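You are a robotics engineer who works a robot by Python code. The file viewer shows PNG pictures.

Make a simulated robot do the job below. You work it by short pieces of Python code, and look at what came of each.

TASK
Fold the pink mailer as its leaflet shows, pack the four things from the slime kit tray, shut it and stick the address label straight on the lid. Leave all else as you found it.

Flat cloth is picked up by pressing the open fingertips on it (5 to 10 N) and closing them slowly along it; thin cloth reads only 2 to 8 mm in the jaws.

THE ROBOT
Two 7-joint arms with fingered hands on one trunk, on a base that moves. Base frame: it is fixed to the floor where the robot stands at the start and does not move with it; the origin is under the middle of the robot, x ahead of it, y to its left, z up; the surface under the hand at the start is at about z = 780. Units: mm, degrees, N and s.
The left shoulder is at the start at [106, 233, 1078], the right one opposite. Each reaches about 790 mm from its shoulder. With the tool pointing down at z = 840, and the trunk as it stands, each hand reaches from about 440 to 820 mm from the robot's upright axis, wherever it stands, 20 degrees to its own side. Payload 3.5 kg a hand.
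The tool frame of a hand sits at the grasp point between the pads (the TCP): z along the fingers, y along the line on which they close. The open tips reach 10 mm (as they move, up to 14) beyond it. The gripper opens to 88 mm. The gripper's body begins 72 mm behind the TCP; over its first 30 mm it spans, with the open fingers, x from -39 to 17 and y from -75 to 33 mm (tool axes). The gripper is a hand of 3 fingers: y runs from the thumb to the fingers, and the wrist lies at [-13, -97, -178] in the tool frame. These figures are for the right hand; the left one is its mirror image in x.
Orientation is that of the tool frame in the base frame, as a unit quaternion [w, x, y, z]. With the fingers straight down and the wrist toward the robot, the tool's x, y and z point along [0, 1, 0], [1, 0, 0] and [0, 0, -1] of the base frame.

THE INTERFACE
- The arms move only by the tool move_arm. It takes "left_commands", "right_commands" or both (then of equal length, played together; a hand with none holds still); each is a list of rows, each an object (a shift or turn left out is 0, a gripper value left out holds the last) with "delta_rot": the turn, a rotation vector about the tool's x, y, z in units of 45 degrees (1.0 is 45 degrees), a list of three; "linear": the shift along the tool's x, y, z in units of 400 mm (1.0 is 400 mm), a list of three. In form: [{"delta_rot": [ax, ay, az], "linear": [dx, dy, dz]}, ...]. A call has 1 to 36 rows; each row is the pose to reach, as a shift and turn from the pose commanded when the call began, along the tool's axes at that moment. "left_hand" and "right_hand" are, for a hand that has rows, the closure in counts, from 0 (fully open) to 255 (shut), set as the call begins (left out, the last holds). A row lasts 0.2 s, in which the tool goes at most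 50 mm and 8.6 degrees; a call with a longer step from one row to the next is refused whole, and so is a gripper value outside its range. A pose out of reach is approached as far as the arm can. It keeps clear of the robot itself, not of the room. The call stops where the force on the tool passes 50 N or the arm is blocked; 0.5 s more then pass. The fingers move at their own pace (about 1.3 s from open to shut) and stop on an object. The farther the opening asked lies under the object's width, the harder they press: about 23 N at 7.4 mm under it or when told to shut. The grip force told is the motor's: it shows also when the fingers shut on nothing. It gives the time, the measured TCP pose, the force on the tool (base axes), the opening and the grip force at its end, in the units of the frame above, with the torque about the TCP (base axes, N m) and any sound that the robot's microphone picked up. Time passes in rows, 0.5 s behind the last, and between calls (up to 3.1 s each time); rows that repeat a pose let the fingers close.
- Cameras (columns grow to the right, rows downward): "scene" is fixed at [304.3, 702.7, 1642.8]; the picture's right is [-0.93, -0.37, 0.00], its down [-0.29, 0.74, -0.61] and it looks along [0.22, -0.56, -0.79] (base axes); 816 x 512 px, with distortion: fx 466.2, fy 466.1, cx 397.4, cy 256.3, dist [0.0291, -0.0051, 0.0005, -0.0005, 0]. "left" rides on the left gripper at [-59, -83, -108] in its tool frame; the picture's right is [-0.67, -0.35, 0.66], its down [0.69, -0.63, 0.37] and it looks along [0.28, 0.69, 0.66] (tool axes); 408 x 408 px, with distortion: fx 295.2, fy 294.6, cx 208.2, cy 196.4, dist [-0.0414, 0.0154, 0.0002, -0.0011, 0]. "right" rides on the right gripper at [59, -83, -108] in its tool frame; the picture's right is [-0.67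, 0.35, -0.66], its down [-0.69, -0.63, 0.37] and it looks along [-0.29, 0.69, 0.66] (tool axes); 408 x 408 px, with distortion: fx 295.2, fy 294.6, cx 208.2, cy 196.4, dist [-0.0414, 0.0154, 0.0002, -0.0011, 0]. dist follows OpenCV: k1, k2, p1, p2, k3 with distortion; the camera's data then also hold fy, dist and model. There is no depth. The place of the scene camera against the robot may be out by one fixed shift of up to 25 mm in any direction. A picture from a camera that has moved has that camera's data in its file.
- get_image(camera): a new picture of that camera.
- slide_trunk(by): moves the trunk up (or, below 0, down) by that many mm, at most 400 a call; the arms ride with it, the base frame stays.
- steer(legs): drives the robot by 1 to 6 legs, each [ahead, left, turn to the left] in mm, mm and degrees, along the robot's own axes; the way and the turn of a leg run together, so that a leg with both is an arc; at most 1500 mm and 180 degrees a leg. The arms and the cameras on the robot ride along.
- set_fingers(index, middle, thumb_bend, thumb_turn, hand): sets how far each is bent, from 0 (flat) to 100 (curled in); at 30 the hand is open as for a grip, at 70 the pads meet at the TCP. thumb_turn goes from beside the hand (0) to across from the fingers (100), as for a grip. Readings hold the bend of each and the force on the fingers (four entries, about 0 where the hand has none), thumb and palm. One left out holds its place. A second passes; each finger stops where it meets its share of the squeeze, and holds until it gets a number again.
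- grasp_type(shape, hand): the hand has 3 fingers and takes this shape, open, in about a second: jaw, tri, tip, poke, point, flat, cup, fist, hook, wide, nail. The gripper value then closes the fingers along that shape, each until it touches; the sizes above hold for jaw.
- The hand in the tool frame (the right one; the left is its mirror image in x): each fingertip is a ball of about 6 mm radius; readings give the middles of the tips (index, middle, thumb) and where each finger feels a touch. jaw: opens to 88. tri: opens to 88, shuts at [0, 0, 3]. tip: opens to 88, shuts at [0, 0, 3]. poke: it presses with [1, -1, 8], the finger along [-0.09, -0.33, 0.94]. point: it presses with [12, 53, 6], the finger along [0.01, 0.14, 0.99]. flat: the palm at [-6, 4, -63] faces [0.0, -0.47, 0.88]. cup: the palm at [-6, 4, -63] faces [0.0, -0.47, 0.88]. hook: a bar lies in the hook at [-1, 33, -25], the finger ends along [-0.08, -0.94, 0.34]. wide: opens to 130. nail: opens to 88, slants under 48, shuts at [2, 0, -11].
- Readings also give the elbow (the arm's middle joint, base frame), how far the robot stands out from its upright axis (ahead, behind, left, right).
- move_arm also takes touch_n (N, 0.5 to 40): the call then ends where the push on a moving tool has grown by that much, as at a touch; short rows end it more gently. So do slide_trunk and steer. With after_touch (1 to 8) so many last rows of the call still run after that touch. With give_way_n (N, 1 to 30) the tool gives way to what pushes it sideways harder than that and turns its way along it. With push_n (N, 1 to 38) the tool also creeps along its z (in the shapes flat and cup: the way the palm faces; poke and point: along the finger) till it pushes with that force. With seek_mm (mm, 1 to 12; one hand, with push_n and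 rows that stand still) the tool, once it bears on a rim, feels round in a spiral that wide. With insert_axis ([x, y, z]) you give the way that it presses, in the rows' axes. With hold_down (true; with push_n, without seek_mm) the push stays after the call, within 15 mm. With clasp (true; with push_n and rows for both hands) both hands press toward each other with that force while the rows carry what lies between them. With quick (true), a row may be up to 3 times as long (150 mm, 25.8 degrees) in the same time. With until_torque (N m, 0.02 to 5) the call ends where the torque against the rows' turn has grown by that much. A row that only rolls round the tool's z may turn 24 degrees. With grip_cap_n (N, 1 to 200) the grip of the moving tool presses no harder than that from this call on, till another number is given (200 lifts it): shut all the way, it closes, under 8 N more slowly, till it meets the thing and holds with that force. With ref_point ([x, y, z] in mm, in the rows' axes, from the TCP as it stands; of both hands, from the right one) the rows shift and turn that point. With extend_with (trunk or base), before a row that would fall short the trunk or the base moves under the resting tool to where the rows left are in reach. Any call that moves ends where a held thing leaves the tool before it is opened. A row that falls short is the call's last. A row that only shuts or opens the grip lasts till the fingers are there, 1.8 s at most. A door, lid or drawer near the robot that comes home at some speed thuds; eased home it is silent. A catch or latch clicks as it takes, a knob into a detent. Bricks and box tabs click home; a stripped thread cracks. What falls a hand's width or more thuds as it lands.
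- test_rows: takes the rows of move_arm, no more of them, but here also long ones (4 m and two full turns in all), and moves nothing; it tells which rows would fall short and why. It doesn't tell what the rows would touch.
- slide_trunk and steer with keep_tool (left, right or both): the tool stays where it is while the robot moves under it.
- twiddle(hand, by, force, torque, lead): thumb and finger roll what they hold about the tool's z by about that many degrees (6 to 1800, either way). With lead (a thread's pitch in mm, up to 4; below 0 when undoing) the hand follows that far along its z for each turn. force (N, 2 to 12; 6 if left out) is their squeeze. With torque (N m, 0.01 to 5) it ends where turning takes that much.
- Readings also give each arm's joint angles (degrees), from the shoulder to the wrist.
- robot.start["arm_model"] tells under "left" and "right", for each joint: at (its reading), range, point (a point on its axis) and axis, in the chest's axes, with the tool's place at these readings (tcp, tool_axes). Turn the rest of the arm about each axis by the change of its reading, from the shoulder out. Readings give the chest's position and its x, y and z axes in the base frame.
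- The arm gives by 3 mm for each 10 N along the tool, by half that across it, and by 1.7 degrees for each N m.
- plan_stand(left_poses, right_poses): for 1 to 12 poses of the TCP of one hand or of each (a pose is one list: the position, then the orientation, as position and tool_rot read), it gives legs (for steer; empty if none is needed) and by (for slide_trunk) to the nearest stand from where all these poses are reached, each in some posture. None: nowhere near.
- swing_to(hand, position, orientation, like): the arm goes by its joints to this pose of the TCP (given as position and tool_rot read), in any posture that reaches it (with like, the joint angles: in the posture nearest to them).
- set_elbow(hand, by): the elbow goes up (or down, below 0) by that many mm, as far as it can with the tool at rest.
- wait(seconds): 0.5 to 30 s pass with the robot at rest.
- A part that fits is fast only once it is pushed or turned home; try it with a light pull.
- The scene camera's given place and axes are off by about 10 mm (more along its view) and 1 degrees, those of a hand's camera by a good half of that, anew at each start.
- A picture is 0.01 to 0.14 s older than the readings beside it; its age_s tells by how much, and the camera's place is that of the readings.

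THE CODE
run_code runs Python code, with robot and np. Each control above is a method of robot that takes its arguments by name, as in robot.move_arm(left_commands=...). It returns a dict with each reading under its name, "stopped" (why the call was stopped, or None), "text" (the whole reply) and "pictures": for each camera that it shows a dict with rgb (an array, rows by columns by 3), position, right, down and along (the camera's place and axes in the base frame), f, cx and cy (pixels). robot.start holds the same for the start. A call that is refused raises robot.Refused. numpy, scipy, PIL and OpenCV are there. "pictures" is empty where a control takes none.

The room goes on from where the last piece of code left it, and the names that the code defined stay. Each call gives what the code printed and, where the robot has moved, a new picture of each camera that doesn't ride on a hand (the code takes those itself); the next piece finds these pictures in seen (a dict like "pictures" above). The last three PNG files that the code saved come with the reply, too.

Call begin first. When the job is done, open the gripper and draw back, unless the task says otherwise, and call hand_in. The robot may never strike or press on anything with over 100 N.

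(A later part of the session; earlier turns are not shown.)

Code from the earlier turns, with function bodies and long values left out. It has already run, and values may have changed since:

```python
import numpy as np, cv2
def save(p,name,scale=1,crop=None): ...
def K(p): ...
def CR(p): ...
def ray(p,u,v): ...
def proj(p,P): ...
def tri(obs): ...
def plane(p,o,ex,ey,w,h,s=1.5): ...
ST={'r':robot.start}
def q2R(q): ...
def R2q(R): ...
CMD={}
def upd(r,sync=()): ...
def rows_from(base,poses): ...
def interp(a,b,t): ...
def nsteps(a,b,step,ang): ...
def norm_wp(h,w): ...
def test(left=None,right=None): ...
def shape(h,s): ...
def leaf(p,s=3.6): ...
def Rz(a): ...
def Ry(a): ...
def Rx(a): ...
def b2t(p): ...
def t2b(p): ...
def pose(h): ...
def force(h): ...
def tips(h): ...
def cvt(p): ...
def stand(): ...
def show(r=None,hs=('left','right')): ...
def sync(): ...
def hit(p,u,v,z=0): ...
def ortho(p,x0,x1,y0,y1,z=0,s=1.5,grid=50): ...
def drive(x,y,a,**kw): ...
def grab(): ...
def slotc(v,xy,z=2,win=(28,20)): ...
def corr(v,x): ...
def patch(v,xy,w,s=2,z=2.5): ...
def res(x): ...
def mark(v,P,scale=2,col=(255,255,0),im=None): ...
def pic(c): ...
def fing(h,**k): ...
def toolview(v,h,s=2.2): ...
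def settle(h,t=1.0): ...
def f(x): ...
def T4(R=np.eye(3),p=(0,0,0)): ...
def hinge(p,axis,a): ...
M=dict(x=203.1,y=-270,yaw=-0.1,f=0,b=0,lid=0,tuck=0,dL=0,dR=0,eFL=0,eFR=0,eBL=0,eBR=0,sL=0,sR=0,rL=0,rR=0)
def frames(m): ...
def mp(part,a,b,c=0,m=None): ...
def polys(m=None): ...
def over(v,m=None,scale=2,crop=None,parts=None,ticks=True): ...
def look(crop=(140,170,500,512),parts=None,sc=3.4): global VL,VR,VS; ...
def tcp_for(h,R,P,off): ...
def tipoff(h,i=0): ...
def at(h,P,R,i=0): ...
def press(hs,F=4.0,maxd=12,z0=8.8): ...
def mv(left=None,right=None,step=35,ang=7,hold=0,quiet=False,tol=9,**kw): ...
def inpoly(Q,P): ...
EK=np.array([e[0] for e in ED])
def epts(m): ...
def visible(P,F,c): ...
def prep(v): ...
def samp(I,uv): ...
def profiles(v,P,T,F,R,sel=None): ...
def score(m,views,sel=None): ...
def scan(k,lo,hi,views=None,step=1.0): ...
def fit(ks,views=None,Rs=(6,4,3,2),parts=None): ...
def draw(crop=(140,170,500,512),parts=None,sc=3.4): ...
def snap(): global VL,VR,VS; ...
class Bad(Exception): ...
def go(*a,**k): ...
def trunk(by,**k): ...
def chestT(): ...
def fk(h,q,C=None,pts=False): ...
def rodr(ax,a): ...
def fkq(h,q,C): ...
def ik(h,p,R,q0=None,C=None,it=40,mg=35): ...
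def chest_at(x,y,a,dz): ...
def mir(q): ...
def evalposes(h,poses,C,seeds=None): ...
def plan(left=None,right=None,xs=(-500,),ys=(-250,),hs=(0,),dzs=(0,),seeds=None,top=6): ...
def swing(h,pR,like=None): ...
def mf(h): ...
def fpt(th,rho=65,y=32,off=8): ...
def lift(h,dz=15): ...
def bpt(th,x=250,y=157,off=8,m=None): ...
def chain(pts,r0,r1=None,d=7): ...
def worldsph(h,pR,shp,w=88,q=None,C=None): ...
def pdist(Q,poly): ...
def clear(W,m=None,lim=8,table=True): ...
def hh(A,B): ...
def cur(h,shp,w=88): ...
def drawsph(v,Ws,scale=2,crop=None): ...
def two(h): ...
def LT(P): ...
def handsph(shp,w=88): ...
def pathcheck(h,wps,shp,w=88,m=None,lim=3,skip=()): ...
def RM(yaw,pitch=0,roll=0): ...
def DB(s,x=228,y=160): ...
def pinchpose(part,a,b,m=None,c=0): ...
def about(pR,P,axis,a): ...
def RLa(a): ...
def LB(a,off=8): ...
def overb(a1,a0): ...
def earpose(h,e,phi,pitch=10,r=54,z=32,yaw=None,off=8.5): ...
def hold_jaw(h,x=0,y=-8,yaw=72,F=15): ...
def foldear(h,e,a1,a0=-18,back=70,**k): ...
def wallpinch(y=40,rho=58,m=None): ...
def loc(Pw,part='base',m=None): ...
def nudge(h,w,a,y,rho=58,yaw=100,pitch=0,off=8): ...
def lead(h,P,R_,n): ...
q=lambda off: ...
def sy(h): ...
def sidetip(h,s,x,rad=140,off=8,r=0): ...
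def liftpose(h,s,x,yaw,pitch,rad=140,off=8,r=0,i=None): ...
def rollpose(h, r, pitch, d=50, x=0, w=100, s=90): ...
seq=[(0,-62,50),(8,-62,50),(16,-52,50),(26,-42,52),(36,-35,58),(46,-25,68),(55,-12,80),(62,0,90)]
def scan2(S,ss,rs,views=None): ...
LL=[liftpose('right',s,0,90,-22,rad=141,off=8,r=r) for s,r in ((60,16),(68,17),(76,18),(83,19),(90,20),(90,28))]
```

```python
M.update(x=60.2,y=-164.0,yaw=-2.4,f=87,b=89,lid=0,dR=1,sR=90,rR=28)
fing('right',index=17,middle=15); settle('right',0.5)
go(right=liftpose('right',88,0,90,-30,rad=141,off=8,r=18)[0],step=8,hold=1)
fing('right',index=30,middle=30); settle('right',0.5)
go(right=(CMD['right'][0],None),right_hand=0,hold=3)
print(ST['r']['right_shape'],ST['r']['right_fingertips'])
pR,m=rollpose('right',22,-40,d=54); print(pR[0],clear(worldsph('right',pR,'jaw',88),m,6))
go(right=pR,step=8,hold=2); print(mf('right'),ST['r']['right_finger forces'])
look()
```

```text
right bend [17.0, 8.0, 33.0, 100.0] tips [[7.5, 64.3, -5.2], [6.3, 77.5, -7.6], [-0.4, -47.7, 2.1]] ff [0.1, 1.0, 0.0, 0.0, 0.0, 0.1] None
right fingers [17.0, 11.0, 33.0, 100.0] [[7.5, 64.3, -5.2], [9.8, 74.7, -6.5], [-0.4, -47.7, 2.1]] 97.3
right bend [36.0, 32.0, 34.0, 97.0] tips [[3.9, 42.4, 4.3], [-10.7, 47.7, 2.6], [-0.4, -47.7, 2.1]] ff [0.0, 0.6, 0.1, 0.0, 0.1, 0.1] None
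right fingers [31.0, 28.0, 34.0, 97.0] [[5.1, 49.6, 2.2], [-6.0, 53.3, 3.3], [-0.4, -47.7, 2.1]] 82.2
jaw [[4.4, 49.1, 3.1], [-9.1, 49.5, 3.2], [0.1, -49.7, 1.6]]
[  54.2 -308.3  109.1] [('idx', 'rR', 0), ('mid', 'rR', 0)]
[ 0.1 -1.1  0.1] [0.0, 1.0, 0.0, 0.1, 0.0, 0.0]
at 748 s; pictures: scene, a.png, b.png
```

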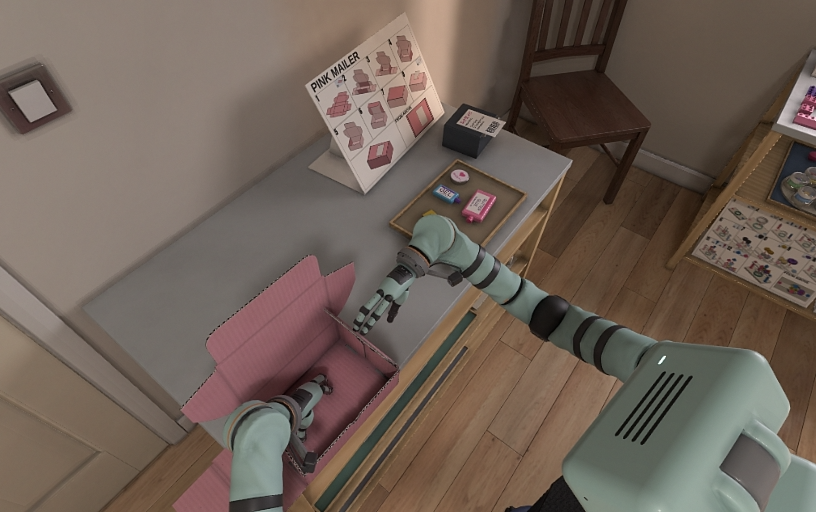

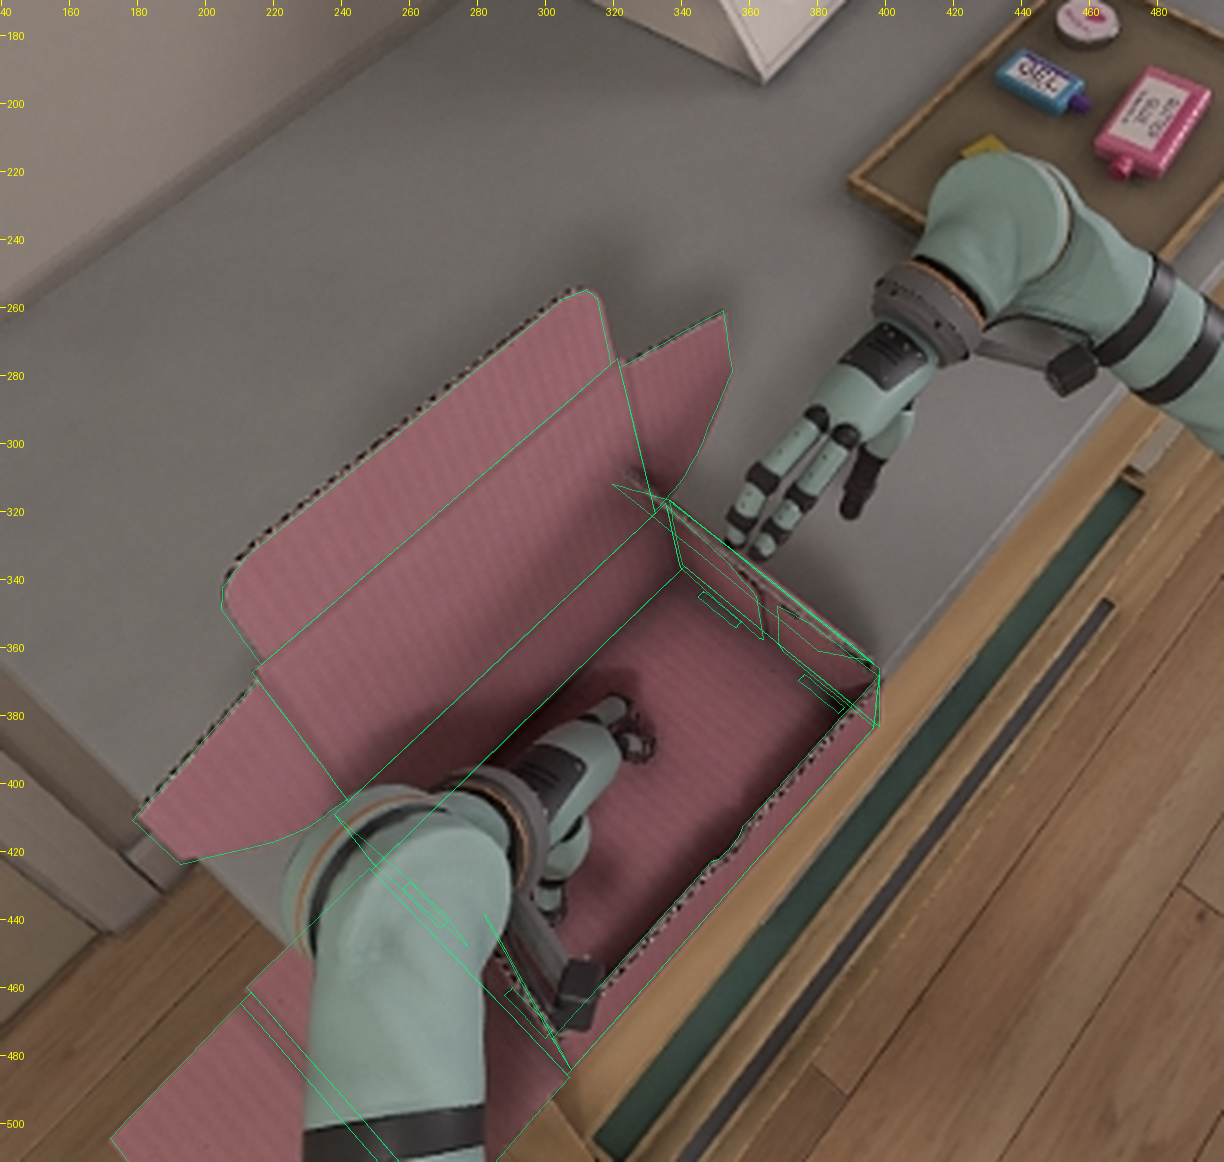

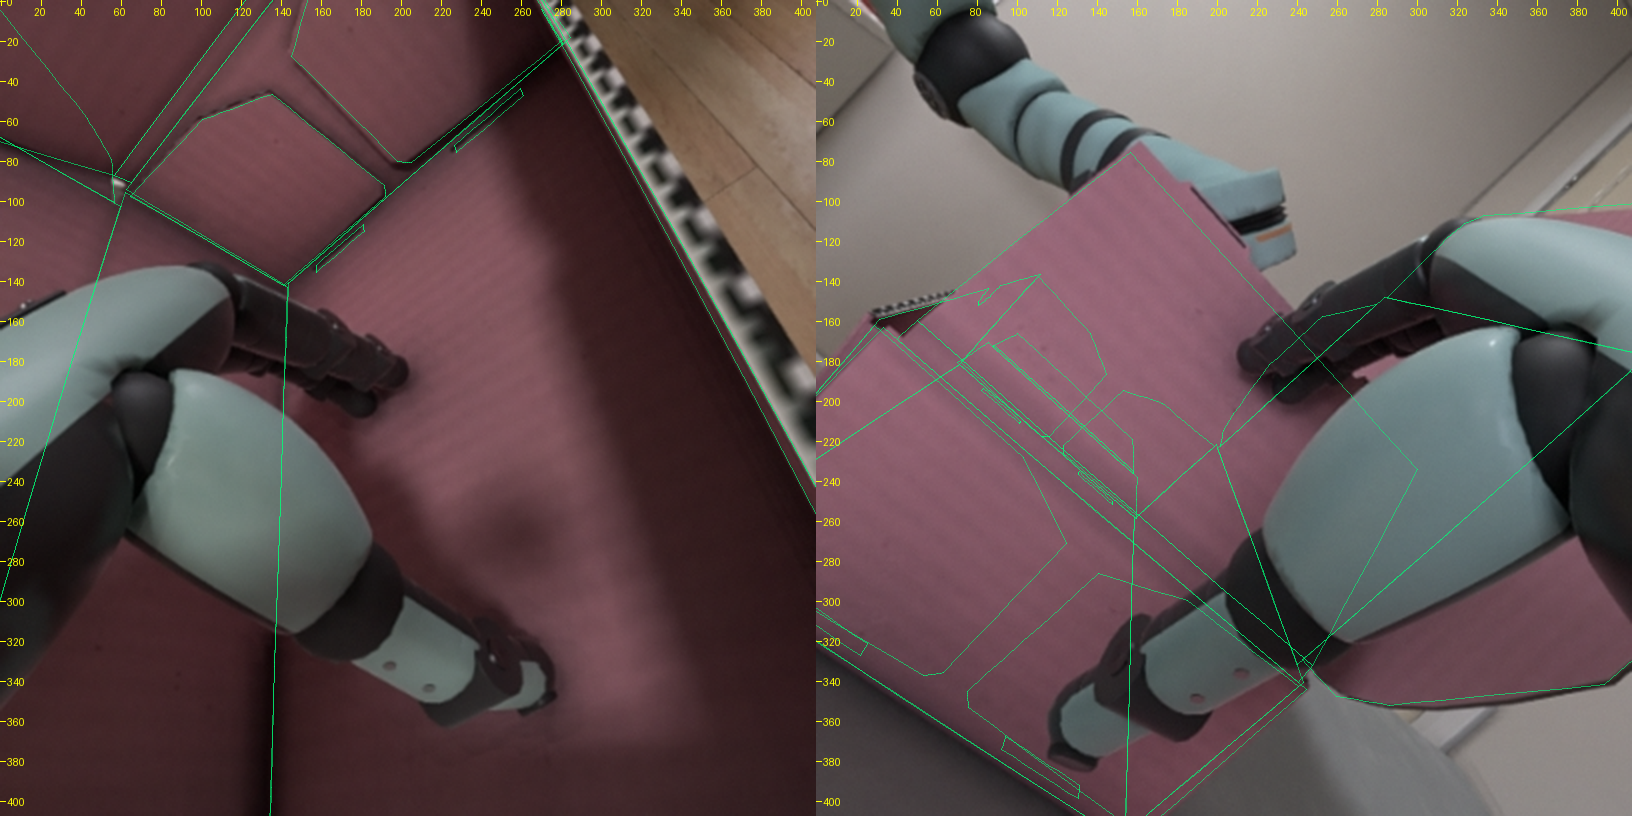

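```python
def pinchroll(h,r,d=52,zt=40,gap=2.5,x=0):
    S='R' if h=='right' else 'L'; sg=-1 if S=='R' else 1
    m={**M,'s'+S:90,'r'+S:r}; Pf=mp('r'+S,x,sg*(203.8+d),-7.5,m); Pt=mp('s'+S,x,sg*(119+zt-1.8),-7.5-gap,m)
    v=Pf-Pt; w=np.linalg.norm(v); pit=-np.degrees(np.arcsin(v[2]/w)); R_=RM(-90*sg,pit)
    tz=2.5+5*np.sin(np.pi*np.clip((100-w)/87,0,1))
    return ((Pf+Pt)/2-R_@np.array([0,0,tz]),R_),int(np.clip((100-w)/0.34,0,255)),m,round(pit),round(w)
def state(h):
    T=tips(h); print('  tips',[np.round(loc(t),1).tolist() for t in T],'ff',ST['r'][h+'_finger forces'],'F',np.round(mf(h),1),'w',ST['r'][h+'_gripper_width'],[l for l in ST['r']['text'].split('\n') if 'sound' in l or 'click' in l])
go(right=[rollpose('right',r,p,d=54)[0] for r,p in ((30,-40),(40,-41),(50,-42),(60,-44))],step=8,hold=2); state('right')
for r in (70,80,90):
    pR,val,m,pit,w=pinchroll('right',r,gap=5); print(r,val,pit,w,clear(worldsph('right',pR,'jaw',w-12),m,4))
    go(right=pR,right_hand=val,step=6,ang=4,hold=2); state('right')
M['rR']=90; look()
```

```text
tips [[-4.7, -71.6, 118.0], [8.8, -69.8, 120.2], [-0.1, -143.7, 50.5]] ff [0.2, 1.5, 0.1, 0.0, 0.0, 0.0] F [-0.2 -1.1  1.7] w 87.5 []
70 17 -48 94 [('idx', 'rR', 1), ('mid', 'rR', 0)]
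  tips [[-4.2, -68.5, 109.8], [9.4, -67.4, 108.9], [1.1, -131.7, 39.4]] ff [0.5, 1.0, 0.0, 0.0, 0.0, 0.0] F [-0.2 -1.5  1.6] w 83.3 []
80 27 -43 91 [('idx', 'rR', 2), ('mid', 'rR', 1)]
  tips [[-7.3, -65.3, 100.0], [7.2, -63.6, 101.8], [-1.9, -134.0, 39.6]] ff [1.8, 0.1, 0.0, 0.1, 0.0, 0.0] F [-0.4 -1.   1.7] w 80.7 []
90 39 -37 87 [('idx', 'rR', 2), ('mid', 'rR', 2)]
  tips [[-6.4, -64.8, 94.7], [7.5, -64.5, 93.9], [-1.9, -134.4, 41.6]] ff [0.7, 1.2, 0.0, 0.1, 0.1, 0.0] F [0.  0.6 2.2] w 74.5 []
at 758 s; pictures: scene, a.png, b.png
```

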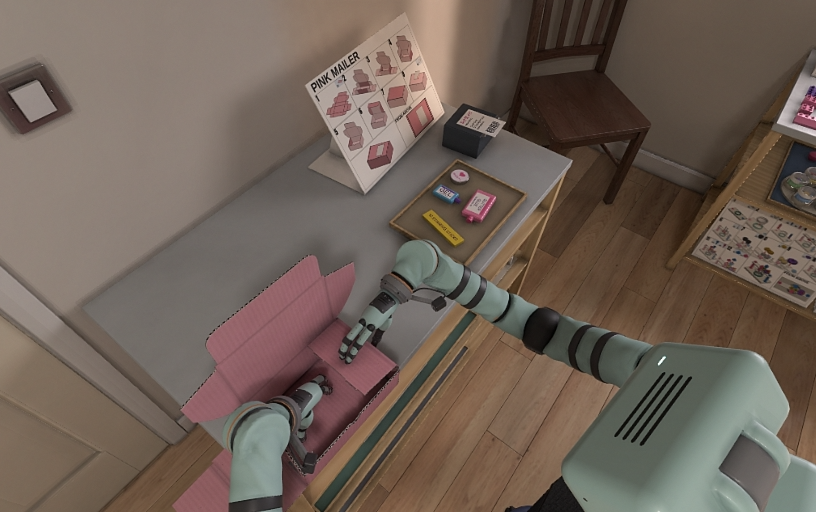

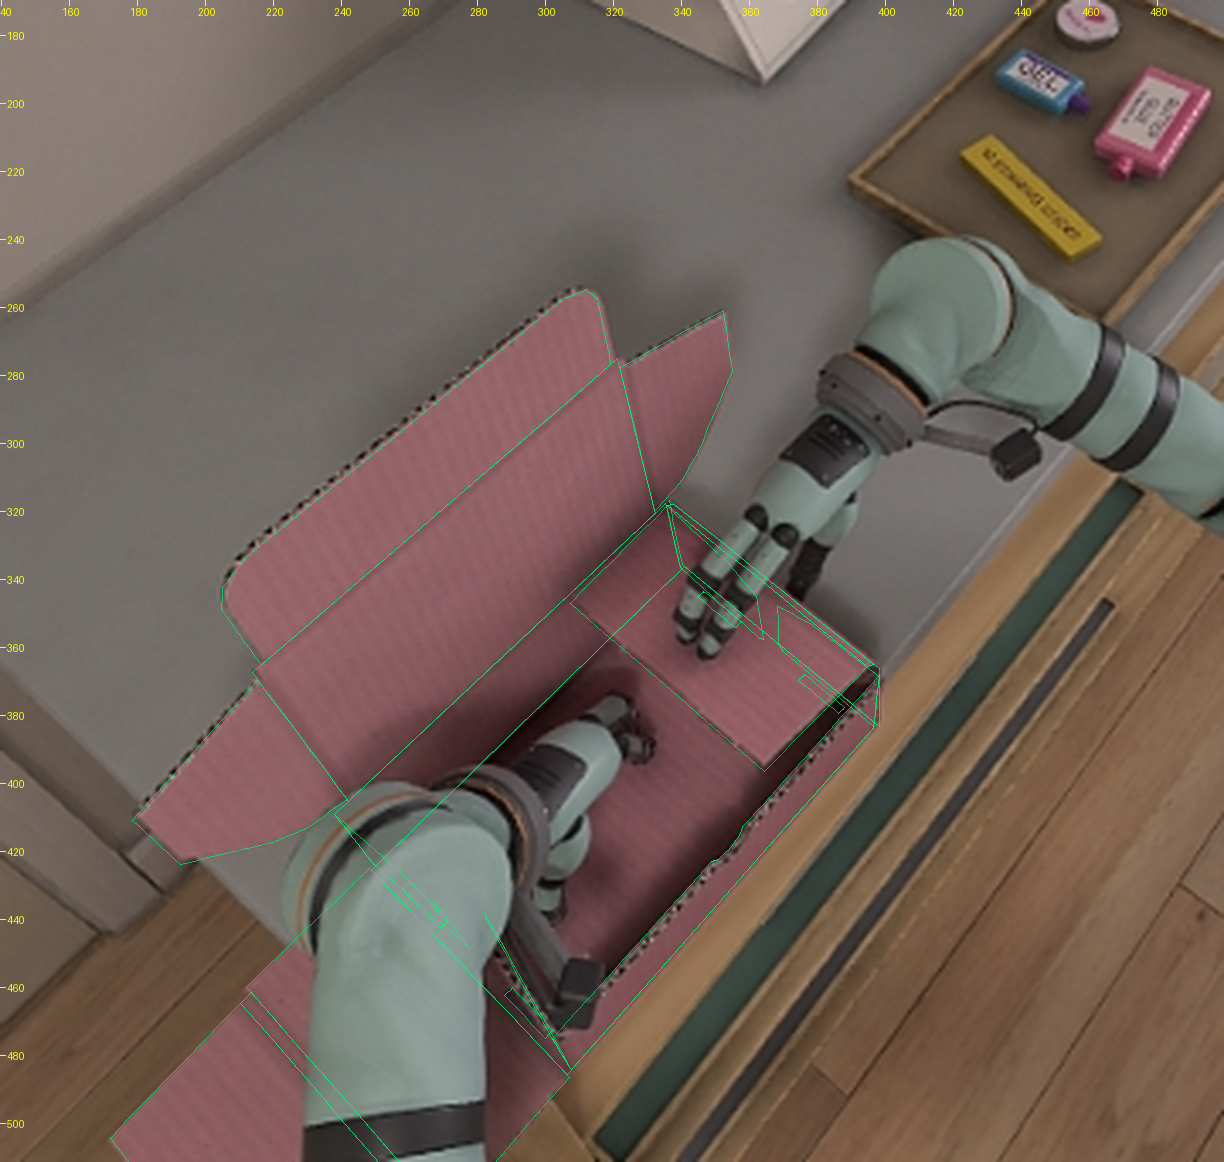

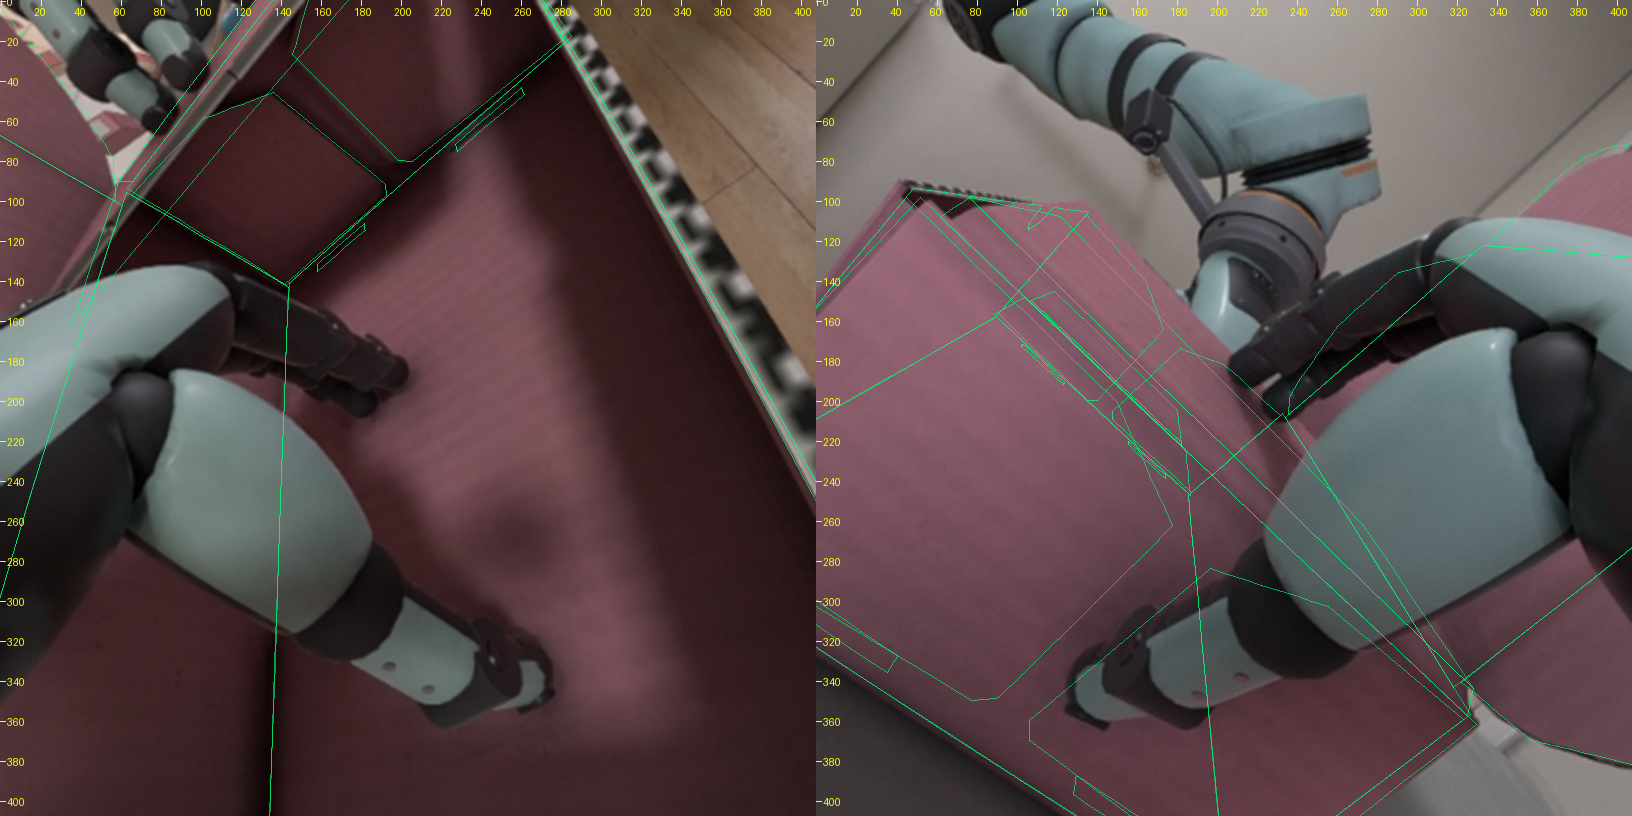

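```python
for r,d,zt in ((100,52,42),(110,52,42),(120,51,42),(130,50,42),(140,49,41),(150,48,40)):
    pR,val,m,pit,w=pinchroll('right',r,d=d,zt=zt,gap=0); print(r,val,pit,w,clear(worldsph('right',pR,'jaw',w-12),m,4))
    go(right=pR,right_hand=val,step=6,ang=4,hold=2); state('right')
M['rR']=150; look()
```

```text
100 68 -32 77 [('idx', 'rR', 3), ('mid', 'rR', 3), ('thumb', 'sR', 2)]
  tips [[-6.4, -61.0, 82.0], [7.1, -61.8, 82.9], [-1.9, -123.5, 44.1]] ff [1.2, 0.6, 0.1, 0.0, 1.4, 0.1] F [ 0.  -0.2  1.5] w 66.1 []
110 84 -26 71 [('idx', 'rR', 3), ('mid', 'rR', 3), ('thumb', 'sR', 2)]
  tips [[-5.4, -65.0, 73.9], [9.0, -65.7, 74.3], [-0.5, -125.4, 46.6]] ff [0.6, 1.2, 0.1, 0.0, 1.1, 0.1] F [-0.4 -0.1  0.8] w 57.0 []
120 102 -20 65 [('idx', 'rR', 3), ('mid', 'rR', 3), ('thumb', 'sR', 2)]
  tips [[-5.4, -69.4, 65.0], [9.3, -69.0, 66.2], [-0.4, -125.2, 45.9]] ff [0.6, 1.2, 0.1, 0.1, 1.9, 0.0] F [-0.6 -0.1  0.8] w 45.2 []
130 122 -14 58 [('idx', 'rR', 3), ('mid', 'rR', 2), ('thumb', 'sR', 1)]
  tips [[-5.6, -69.6, 60.3], [9.3, -70.1, 61.7], [-1.2, -128.5, 46.5]] ff [0.7, 1.3, 0.0, 0.0, 0.0, 0.0] F [-0.2  0.5  1.9] w 46.8 []
140 142 -10 52 [('idx', 'rR', 3), ('mid', 'rR', 2), ('thumb', 'sR', 1)]
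  tips [[-6.5, -77.2, 52.8], [8.0, -75.7, 54.1], [-0.3, -123.3, 47.9]] ff [1.7, 1.3, 0.0, 0.0, 3.0, 0.1] F [-0.5  0.6  1.3] w 36.2 []
150 163 -5 44 [('idx', 'rR', 2), ('mid', 'rR', 1), ('thumb', 'sR', 0), ('thumb', 'tR', 3)]
  tips [[-7.1, -84.2, 47.7], [6.9, -83.3, 48.9], [-1.6, -123.1, 45.8]] ff [2.2, 1.0, 0.1, 0.0, 4.8, 0.0] F [ 0.4 -1.   1.8] w 30.4 []
at 769 s; pictures: scene, a.png, b.png
```

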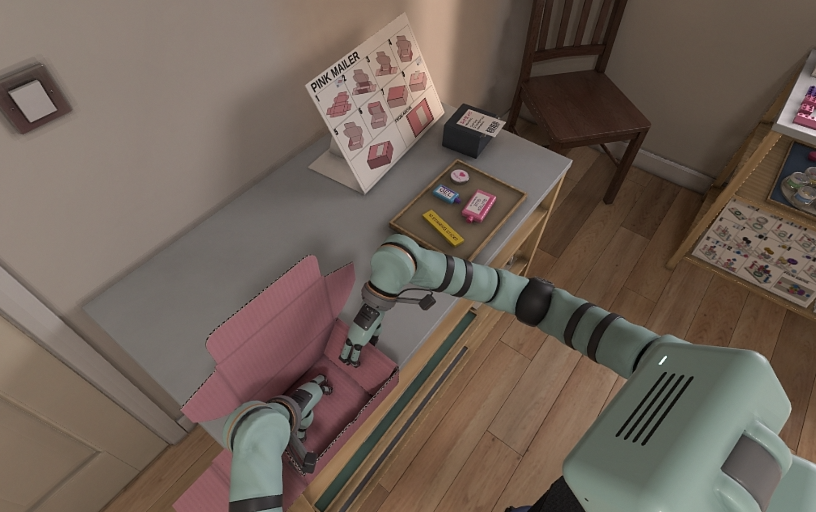

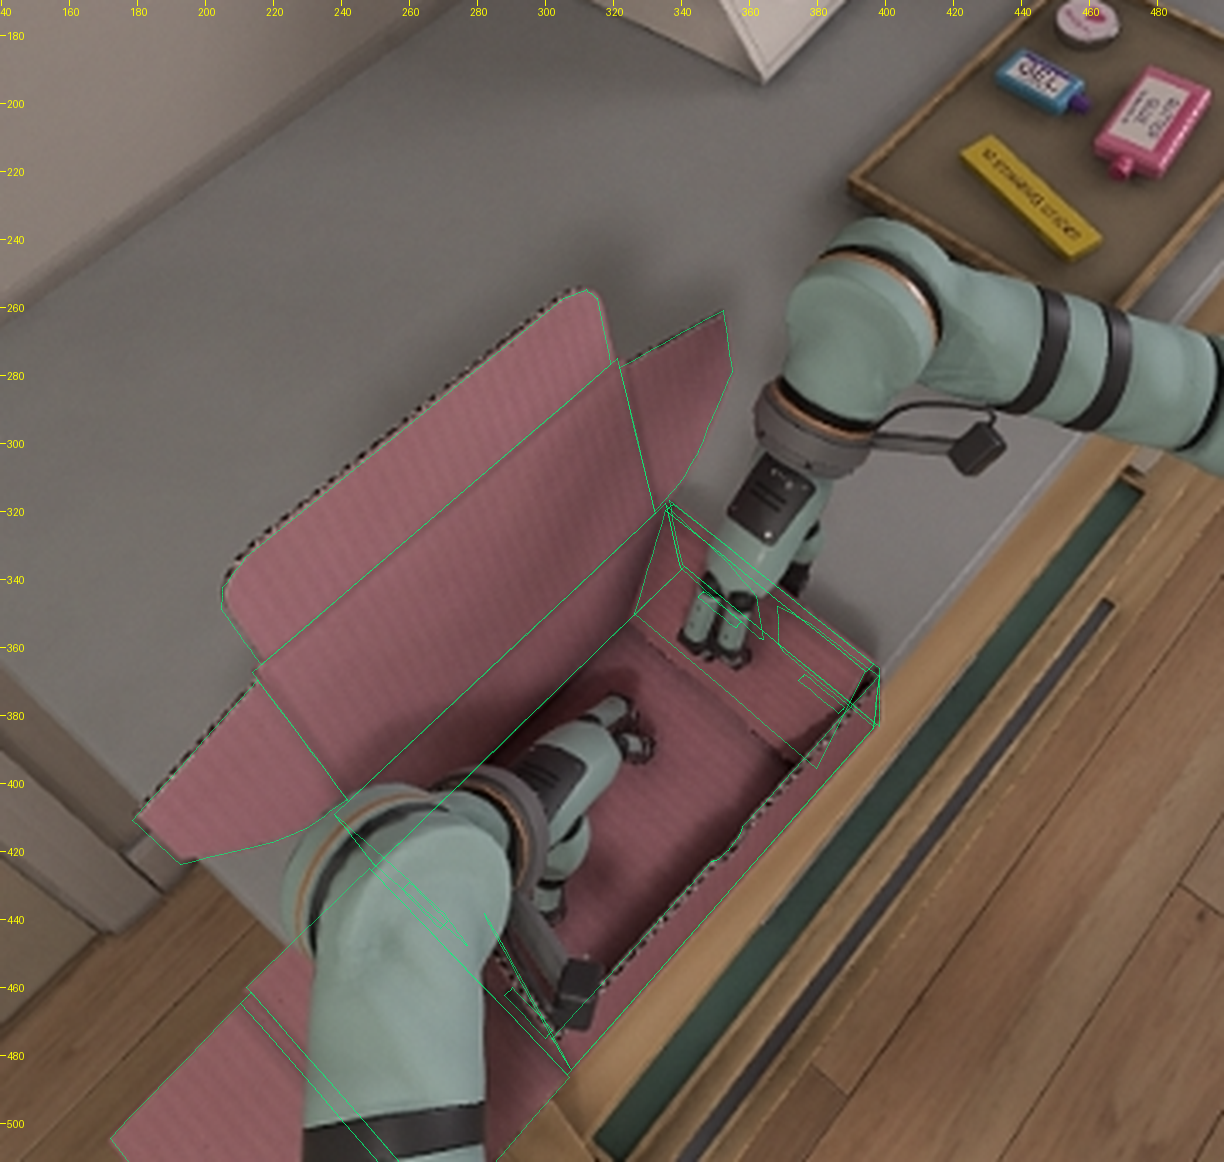

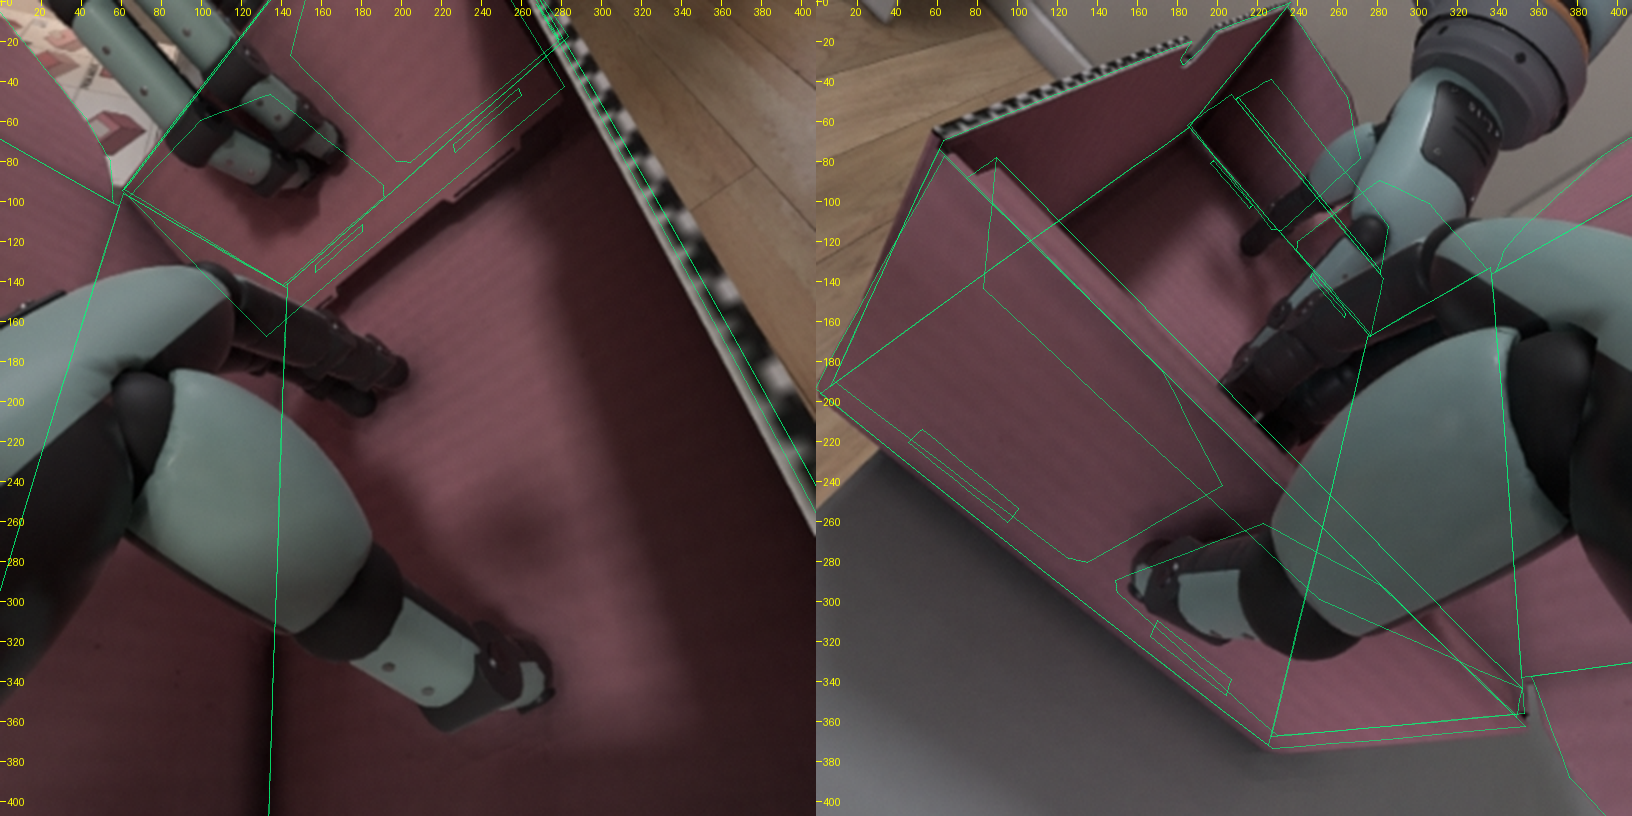

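```python
for r,d,zt in ((160,50,34),(168,50,32),(174,50,31),(180,50,30)):
    pR,val,m,pit,w=pinchroll('right',r,d=d,zt=zt,gap=-1); print(r,val,pit,w,clear(worldsph('right',pR,'jaw',w-12),m,2))
    rr=go(right=pR,right_hand=val,step=5,ang=4,hold=3); state('right'); show(rr,())
M['rR']=180; look()
```

```text
160 184 -4 37 [('idx', 'rR', 1), ('mid', 'rR', 1), ('thumb', 'sR', -1), ('thumb', 'tR', 2)]
  tips [[-5.9, -91.3, 40.9], [9.9, -92.2, 41.1], [-0.5, -124.6, 39.1]] ff [1.4, 0.9, 0.0, 0.0, 4.3, 0.1] F [-0.4 -3.9  3.9] w 23.9 []
t 772.2 stopped: None ["right joints allow a turn about the tool's z of: [50.0, -60.0]"]
168 203 -3 31 [('idx', 'rR', 1), ('mid', 'rR', 1), ('thumb', 'sR', -1), ('thumb', 'tR', 2)]
  tips [[-5.9, -93.6, 36.0], [9.1, -92.7, 37.6], [-0.3, -124.1, 37.1]] ff [7.8, 4.8, 0.0, 0.0, 10.9, 0.1] F [0.8 0.7 4.7] w 21.2 []
t 773.7 stopped: None ["right joints allow a turn about the tool's z of: [50.0, -60.0]"]
174 218 -1 26 [('idx', 'rR', 0), ('mid', 'rR', 0), ('thumb', 'sR', -1), ('thumb', 'tR', 1)]
  tips [[-5.1, -94.5, 35.6], [10.1, -92.8, 37.6], [0.8, -123.5, 37.8]] ff [15.4, 9.1, 0.0, 0.0, 18.9, 0.0] F [2.7 4.5 9.6] w 20.0 []
t 775.0 stopped: None ["right joints allow a turn about the tool's z of: [50.0, -60.0]"]
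180 233 0 21 [('idx', 'rR', 0), ('mid', 'eBR', 1), ('mid', 'rR', 0), ('thumb', 'sR', -1), ('thumb', 'tR', 1)]
  tips [[-6.0, -93.9, 38.4], [9.3, -93.2, 38.6], [-0.3, -122.7, 39.3]] ff [16.6, 12.6, 0.0, 0.0, 17.6, 0.0] F [ 4.8  8.1 14.2] w 20.8 []
t 776.1 stopped: None ["right joints allow a turn about the tool's z of: [50.0, -60.0]"]
at 777 s; pictures: scene, a.png, b.png
```

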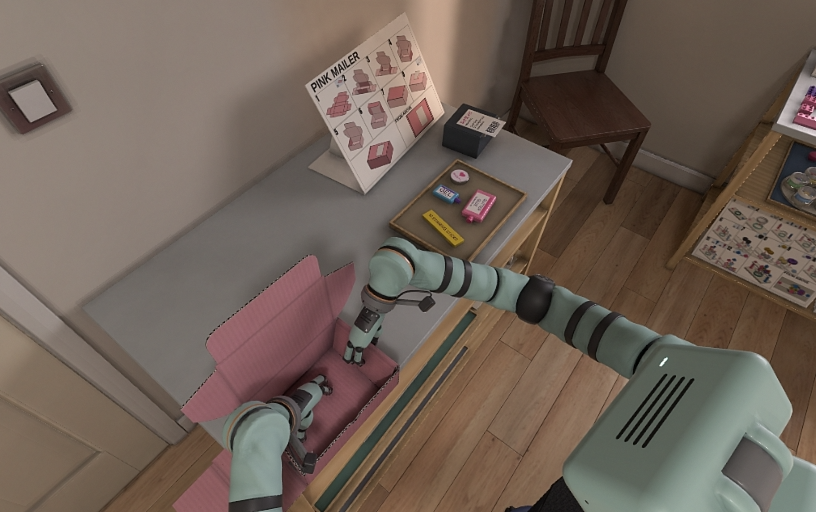

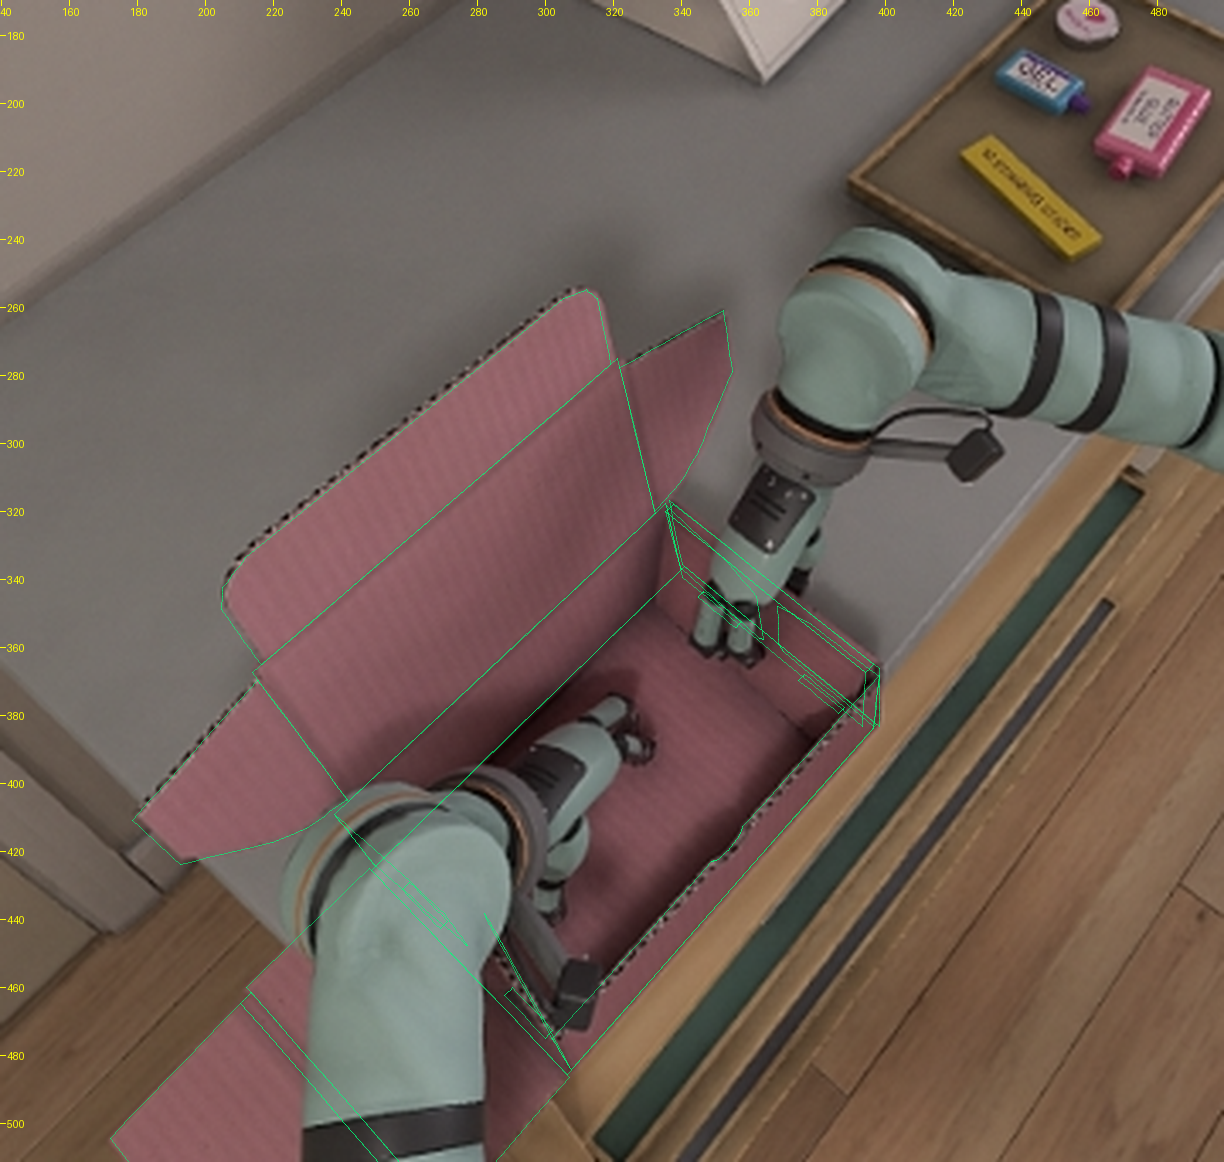

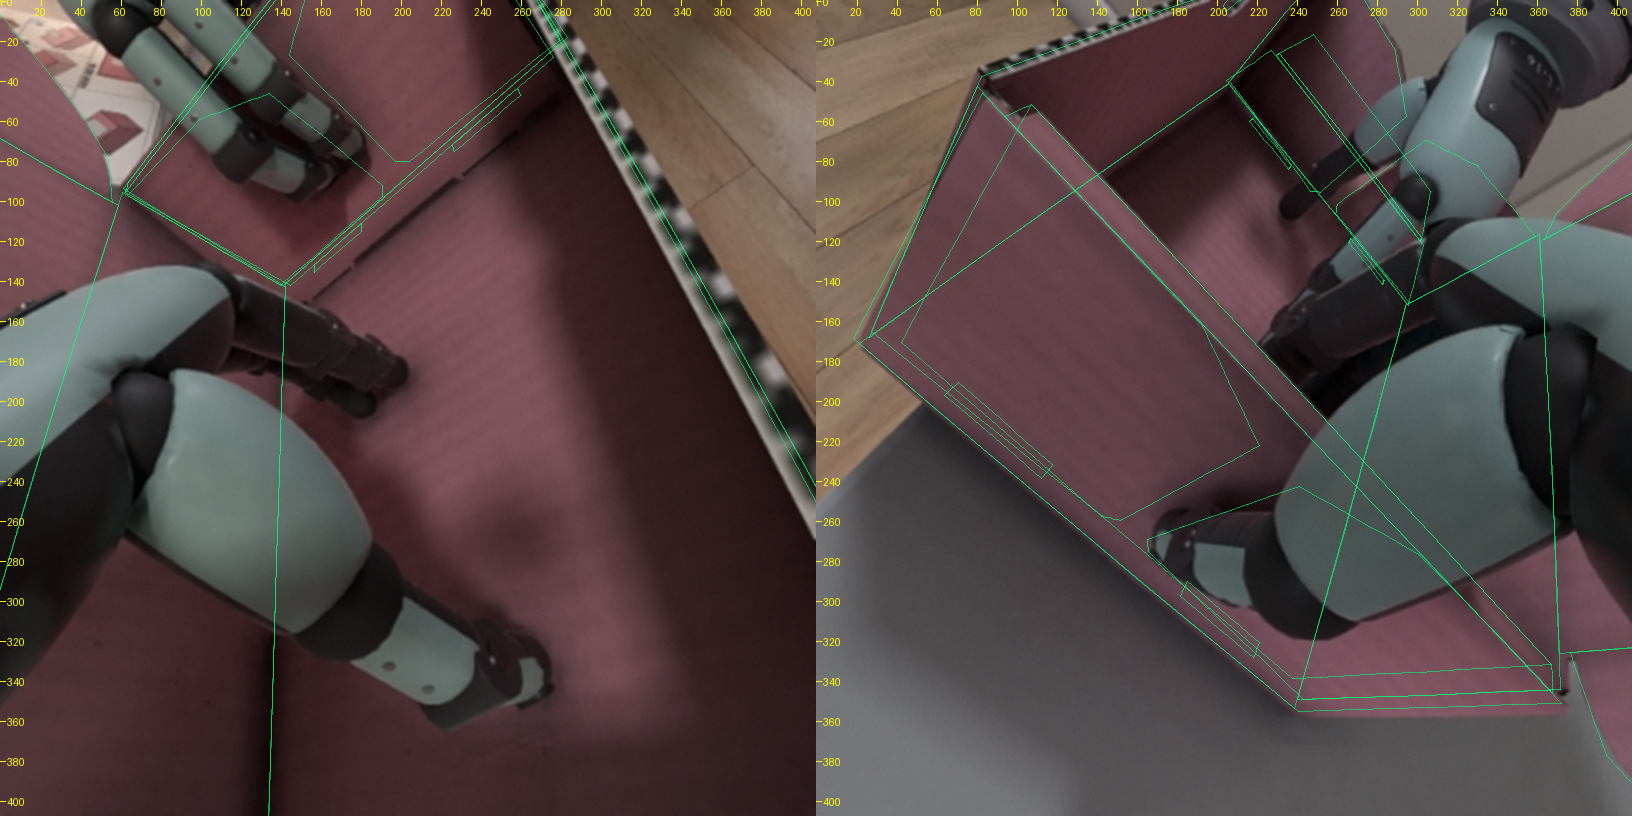

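```python
print(CMD['right'][0],pose('right')[0],mf('left'))
rr=go(right=(CMD['right'][0]+[0.5,2,5.5],None),right_hand=255,step=2,hold=4); state('right'); show(rr,())
look()
```

```text
[  55.4 -279.2   33.9] [  55.2 -274.7   42.5] [ 1.1 -1.6 12.7]
  tips [[-6.7, -94.7, 37.2], [7.9, -94.5, 37.1], [-1.3, -123.2, 37.5]] ff [13.6, 8.2, 0.1, 0.0, 18.0, 0.0] F [2.  3.4 2.1] w 18.8 []
t 780.4 stopped: None ["right joints allow a turn about the tool's z of: [50.0, -50.0]"]
at 781 s; pictures: scene, a.png, b.png
```

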